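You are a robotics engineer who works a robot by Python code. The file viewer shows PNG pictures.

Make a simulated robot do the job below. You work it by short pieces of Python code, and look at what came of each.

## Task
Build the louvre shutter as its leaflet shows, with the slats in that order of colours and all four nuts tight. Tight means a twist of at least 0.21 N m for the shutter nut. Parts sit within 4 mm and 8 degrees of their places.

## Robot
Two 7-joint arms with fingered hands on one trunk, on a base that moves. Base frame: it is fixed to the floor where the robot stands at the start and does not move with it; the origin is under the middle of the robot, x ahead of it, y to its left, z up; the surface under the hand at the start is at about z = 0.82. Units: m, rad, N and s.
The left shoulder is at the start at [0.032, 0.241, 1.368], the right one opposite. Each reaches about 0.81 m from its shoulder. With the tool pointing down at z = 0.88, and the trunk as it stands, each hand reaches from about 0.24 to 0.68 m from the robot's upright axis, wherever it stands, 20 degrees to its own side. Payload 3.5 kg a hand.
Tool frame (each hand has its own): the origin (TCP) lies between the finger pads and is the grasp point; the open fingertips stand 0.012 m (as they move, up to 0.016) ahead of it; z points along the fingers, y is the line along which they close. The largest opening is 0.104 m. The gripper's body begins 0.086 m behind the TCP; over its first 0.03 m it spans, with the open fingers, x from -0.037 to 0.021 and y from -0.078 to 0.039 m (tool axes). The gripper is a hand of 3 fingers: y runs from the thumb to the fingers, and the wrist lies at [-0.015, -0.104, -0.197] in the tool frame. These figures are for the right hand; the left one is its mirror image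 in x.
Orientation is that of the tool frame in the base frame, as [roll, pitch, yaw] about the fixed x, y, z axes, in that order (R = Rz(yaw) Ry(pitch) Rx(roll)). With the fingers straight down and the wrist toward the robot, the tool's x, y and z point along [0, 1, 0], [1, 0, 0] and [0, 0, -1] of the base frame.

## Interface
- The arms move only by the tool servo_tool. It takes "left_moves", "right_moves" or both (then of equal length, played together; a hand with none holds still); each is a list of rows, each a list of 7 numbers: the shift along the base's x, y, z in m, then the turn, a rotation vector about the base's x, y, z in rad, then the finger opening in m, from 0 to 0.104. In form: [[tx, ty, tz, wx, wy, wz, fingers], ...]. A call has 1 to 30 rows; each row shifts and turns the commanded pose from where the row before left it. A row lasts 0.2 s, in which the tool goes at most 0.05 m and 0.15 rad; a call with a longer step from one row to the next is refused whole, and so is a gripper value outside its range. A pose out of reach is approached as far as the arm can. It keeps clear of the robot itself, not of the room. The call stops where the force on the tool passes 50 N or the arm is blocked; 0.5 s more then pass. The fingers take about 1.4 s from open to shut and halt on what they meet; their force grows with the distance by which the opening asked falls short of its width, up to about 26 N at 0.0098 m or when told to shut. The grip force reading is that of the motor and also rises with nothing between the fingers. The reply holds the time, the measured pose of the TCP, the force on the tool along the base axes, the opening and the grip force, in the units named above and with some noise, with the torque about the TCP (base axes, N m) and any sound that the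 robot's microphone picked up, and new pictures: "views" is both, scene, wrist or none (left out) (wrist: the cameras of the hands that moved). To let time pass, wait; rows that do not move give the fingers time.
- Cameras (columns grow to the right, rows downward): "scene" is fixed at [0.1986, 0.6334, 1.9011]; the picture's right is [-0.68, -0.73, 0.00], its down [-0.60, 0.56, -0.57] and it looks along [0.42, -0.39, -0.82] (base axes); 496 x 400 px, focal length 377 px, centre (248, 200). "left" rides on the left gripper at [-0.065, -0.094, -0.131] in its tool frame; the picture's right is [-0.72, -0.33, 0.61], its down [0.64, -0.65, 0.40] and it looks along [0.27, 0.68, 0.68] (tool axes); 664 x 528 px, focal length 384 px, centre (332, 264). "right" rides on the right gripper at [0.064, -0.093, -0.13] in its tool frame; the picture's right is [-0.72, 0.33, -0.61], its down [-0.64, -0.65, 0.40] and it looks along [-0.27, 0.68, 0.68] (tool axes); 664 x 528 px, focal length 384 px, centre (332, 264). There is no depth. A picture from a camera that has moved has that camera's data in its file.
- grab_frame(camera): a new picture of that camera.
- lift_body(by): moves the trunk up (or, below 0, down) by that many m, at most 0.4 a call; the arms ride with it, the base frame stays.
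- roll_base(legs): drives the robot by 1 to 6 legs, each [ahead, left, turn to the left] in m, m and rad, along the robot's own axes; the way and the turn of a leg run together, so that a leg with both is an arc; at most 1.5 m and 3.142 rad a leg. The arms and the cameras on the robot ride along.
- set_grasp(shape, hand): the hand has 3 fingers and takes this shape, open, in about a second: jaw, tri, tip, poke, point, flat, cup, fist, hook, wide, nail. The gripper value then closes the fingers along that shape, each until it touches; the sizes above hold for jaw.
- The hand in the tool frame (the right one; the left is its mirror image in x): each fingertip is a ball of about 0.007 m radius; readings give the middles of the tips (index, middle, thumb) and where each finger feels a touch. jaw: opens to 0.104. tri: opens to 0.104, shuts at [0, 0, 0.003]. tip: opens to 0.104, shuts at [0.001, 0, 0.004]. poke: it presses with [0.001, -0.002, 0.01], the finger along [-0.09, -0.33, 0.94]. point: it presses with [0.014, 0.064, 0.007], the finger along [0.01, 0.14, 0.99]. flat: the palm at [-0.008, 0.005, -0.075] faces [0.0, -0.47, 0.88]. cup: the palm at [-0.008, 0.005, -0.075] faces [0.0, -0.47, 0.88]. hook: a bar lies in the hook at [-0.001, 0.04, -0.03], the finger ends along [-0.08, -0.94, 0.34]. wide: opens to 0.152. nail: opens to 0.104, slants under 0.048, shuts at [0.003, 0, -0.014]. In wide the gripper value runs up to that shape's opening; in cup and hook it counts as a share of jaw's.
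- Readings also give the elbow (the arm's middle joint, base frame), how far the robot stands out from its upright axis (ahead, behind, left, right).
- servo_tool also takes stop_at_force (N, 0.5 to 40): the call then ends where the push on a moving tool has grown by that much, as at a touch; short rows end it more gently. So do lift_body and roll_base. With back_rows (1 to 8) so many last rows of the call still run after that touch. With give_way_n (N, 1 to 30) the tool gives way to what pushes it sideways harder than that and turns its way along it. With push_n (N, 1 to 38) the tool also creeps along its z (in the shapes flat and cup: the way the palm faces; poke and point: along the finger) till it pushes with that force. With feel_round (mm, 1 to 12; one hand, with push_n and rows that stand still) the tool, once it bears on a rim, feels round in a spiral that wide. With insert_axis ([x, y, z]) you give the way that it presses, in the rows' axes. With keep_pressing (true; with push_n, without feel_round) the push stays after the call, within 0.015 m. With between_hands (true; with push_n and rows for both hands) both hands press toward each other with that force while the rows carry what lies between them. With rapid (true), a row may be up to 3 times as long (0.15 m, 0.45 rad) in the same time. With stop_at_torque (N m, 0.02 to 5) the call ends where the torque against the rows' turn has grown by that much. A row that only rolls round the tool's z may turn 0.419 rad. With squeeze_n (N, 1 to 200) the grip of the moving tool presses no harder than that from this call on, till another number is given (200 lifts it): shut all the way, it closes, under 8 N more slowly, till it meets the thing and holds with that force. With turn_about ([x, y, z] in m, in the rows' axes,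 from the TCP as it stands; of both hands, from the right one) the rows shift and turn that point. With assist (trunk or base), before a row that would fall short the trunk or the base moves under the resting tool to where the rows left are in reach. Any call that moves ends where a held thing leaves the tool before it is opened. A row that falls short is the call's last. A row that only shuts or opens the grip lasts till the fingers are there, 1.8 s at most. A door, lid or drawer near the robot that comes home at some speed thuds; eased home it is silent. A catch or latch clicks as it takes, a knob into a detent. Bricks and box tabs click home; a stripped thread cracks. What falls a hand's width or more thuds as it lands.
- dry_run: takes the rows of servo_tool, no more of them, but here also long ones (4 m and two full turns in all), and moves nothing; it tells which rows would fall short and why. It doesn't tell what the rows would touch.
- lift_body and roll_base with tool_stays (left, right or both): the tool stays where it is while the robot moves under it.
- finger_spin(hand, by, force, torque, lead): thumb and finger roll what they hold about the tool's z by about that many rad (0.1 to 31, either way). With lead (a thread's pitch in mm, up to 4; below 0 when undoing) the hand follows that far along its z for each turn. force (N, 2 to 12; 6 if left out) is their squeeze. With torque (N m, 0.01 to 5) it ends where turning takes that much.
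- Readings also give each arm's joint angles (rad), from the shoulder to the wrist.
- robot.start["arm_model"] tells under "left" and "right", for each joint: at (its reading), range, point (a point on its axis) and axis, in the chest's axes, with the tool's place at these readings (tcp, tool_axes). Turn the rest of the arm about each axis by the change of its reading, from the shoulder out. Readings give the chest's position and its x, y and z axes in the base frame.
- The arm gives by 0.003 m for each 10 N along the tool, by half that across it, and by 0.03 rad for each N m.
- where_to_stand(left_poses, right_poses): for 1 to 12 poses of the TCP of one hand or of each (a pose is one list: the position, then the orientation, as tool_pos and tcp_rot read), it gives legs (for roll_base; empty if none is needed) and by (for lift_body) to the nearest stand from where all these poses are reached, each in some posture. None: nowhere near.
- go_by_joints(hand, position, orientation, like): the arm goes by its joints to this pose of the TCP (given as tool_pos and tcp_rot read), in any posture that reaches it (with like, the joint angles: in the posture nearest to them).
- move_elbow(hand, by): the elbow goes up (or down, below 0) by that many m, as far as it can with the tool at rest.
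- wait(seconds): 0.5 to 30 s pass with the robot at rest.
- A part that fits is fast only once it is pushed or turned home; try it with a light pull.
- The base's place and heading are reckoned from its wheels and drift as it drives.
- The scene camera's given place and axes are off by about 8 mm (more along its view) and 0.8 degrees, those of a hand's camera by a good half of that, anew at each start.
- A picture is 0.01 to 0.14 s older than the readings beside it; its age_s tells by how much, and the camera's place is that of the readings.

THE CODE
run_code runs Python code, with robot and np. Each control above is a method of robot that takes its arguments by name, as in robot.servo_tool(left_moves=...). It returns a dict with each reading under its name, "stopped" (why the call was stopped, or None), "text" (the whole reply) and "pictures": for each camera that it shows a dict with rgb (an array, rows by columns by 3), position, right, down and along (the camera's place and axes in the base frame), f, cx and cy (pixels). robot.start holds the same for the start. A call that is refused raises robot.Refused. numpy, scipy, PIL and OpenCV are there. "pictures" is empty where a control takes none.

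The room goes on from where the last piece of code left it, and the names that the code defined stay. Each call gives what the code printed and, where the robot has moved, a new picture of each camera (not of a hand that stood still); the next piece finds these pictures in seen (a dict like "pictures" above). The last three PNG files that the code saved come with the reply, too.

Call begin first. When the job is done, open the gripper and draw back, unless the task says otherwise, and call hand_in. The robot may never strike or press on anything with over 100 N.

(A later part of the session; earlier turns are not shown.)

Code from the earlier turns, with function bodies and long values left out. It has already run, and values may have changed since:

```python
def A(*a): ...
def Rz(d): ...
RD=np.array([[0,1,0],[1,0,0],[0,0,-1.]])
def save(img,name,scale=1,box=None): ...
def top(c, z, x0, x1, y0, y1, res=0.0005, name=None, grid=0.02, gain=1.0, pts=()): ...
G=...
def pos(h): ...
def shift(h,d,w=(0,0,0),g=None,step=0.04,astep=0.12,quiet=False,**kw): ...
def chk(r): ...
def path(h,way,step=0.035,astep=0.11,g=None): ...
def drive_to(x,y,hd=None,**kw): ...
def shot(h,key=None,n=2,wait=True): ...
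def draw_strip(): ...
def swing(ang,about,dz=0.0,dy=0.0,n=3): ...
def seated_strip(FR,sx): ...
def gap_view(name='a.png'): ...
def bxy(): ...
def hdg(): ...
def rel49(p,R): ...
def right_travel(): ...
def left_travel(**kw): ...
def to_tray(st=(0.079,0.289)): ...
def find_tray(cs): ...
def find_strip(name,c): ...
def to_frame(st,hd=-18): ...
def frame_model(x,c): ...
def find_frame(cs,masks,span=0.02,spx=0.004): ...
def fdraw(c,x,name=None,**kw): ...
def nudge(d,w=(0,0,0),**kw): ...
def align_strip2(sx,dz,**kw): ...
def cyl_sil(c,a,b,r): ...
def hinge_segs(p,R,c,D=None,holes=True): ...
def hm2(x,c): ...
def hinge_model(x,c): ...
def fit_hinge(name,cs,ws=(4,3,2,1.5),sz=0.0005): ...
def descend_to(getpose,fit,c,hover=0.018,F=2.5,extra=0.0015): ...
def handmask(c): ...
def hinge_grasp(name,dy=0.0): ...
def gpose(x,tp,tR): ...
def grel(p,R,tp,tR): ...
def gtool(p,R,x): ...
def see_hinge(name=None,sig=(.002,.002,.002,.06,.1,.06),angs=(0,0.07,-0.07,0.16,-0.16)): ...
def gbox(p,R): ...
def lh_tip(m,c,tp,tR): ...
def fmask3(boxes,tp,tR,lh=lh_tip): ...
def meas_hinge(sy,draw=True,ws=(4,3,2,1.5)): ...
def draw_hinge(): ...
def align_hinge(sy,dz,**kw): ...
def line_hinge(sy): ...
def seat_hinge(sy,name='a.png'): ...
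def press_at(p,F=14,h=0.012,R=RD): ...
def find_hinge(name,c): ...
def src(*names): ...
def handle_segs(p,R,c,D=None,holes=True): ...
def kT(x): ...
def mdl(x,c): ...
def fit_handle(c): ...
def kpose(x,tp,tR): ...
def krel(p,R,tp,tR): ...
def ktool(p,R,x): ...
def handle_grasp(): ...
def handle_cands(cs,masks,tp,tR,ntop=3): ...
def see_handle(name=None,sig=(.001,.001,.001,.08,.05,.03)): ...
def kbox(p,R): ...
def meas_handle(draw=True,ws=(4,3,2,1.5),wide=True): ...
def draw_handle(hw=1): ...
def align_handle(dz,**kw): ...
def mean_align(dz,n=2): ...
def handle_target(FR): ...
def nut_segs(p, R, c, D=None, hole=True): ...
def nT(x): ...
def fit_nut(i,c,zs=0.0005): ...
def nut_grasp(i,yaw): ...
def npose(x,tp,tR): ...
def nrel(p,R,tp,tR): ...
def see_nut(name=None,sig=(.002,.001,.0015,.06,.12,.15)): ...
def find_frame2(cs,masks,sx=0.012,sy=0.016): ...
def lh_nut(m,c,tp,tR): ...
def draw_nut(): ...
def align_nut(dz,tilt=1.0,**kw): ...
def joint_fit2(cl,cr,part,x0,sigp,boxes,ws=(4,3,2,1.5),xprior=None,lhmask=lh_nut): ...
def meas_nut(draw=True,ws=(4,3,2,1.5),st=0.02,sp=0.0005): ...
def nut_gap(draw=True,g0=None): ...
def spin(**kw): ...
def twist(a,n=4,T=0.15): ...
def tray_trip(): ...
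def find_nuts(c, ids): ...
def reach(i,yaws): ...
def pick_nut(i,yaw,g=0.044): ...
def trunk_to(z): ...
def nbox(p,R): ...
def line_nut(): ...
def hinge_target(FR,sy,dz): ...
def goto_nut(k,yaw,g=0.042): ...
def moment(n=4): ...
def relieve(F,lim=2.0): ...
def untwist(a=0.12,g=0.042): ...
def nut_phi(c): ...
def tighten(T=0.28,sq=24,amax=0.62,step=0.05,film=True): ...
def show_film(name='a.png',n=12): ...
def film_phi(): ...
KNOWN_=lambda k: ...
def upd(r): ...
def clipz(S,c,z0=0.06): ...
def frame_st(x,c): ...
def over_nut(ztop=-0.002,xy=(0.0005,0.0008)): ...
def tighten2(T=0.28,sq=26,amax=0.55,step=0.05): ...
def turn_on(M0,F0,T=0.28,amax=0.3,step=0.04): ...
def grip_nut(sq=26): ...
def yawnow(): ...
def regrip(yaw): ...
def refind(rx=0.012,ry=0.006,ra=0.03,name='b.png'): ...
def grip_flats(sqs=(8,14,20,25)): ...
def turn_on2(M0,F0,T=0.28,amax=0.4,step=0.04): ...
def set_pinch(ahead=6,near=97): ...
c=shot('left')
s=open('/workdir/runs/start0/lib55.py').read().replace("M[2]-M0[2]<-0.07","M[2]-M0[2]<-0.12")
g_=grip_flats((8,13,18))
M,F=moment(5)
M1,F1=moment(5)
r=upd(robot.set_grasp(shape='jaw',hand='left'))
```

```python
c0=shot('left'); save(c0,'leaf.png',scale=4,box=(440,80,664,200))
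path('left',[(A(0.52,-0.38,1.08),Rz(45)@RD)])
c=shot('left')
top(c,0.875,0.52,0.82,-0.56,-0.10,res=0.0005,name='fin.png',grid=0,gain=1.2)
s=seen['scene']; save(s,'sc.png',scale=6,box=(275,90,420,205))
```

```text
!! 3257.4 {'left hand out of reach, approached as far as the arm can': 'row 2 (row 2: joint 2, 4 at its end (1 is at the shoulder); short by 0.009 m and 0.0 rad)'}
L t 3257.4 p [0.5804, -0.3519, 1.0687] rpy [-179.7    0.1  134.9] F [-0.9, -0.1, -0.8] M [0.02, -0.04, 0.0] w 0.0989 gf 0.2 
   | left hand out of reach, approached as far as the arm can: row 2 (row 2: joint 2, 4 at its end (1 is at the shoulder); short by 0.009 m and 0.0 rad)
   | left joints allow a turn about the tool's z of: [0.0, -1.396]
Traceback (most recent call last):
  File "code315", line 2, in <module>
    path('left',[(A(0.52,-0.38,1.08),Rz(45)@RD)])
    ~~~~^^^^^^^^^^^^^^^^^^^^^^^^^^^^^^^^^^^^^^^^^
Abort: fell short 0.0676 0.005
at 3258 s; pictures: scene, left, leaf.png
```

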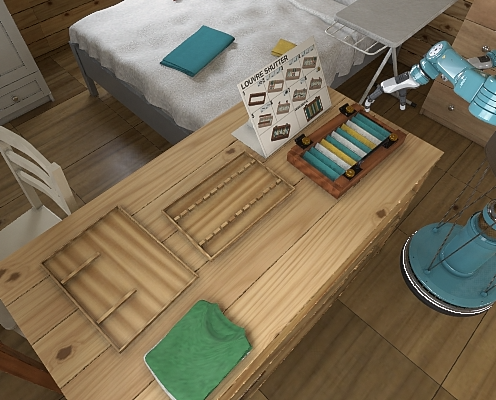

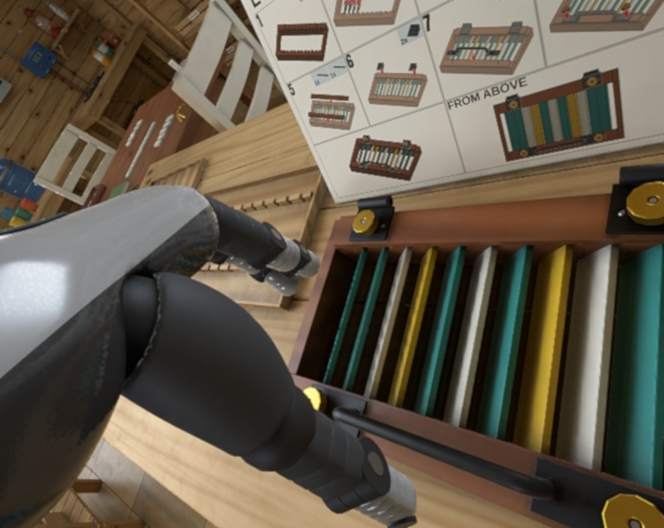

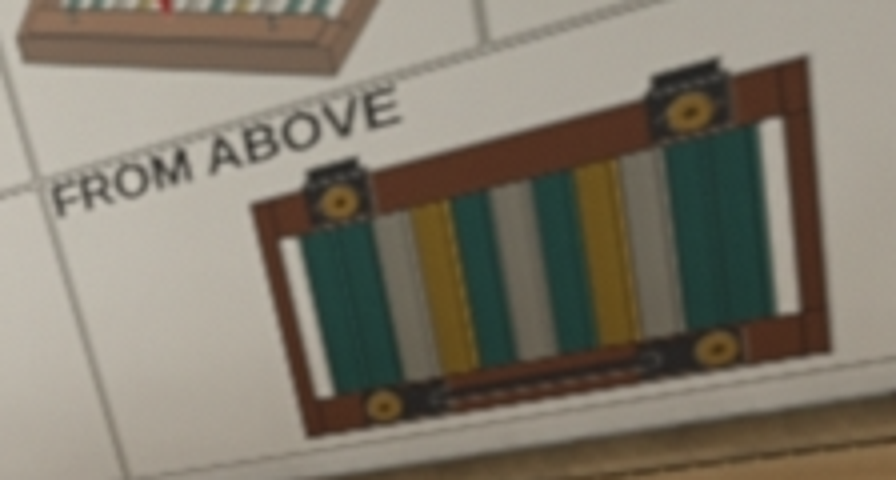

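```python
c=shot('left')
top(c,0.875,0.52,0.82,-0.56,-0.10,res=0.0005,name='fin.png',grid=0,gain=1.2)
print(rel49([0.62,0.19,0.98],RD)[0], pos('left'), pos('right'))
drive_to(-0.10,-0.634)
print(pos('left'), pos('right'))
s=robot.grab_frame(camera='scene')['pictures']['scene']; save(s,'sc.png',scale=6,box=(275,90,420,205))
```

```text
[ 0.6885 -0.4414  0.98  ] [ 0.5805 -0.3517  1.0688] [ 0.5212 -0.798   0.9629]
base [-0.1003, -0.6304, -0.855] chest [-0.0759, -0.6609, 1.2324] lean 6.2 travel [-0.326, 0.428] out [0.528, 0.24, 0.648, 0.297]
[ 0.4088 -0.3453  1.068 ] [ 0.3497 -0.793   0.9615]
at 3265 s; pictures: scene, right, left, fin.png, sc.png
```

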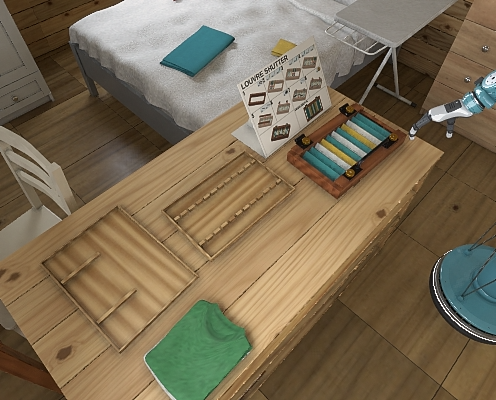

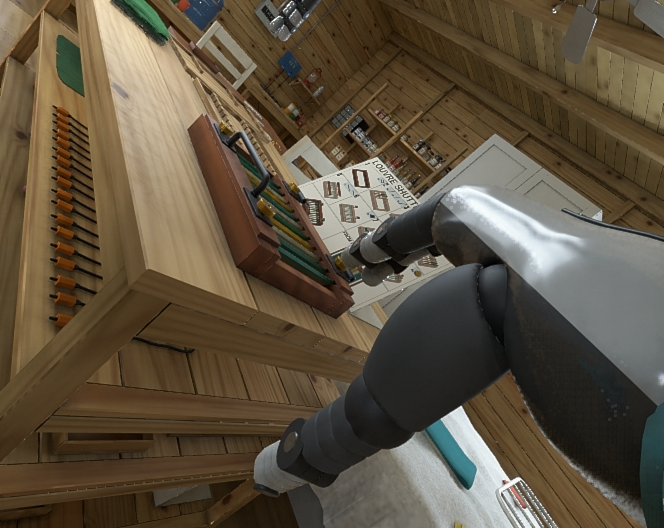

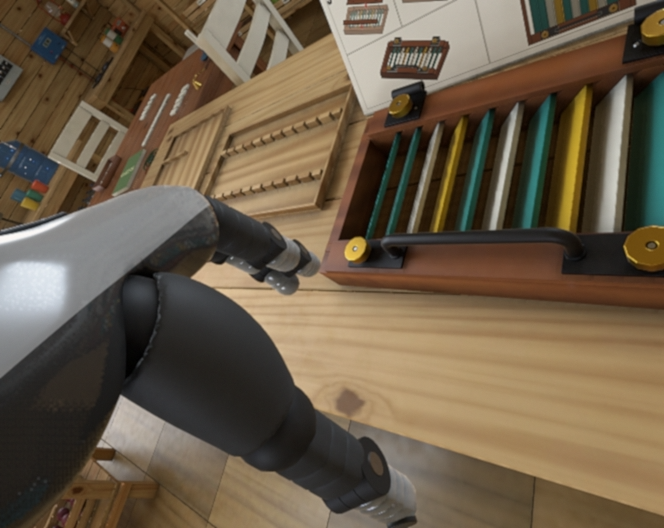

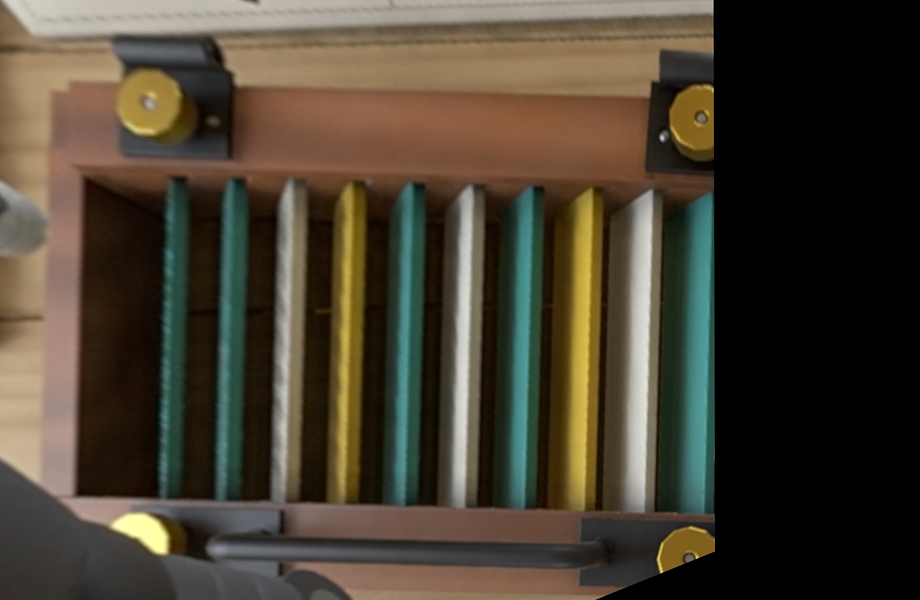

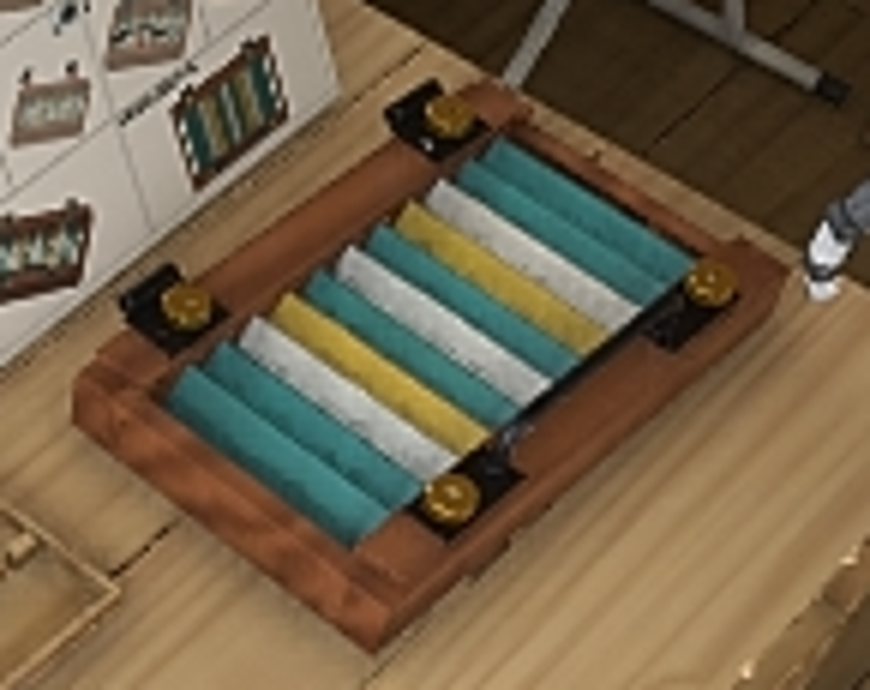

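Request:
hand_in()

```text
Handed in.
```

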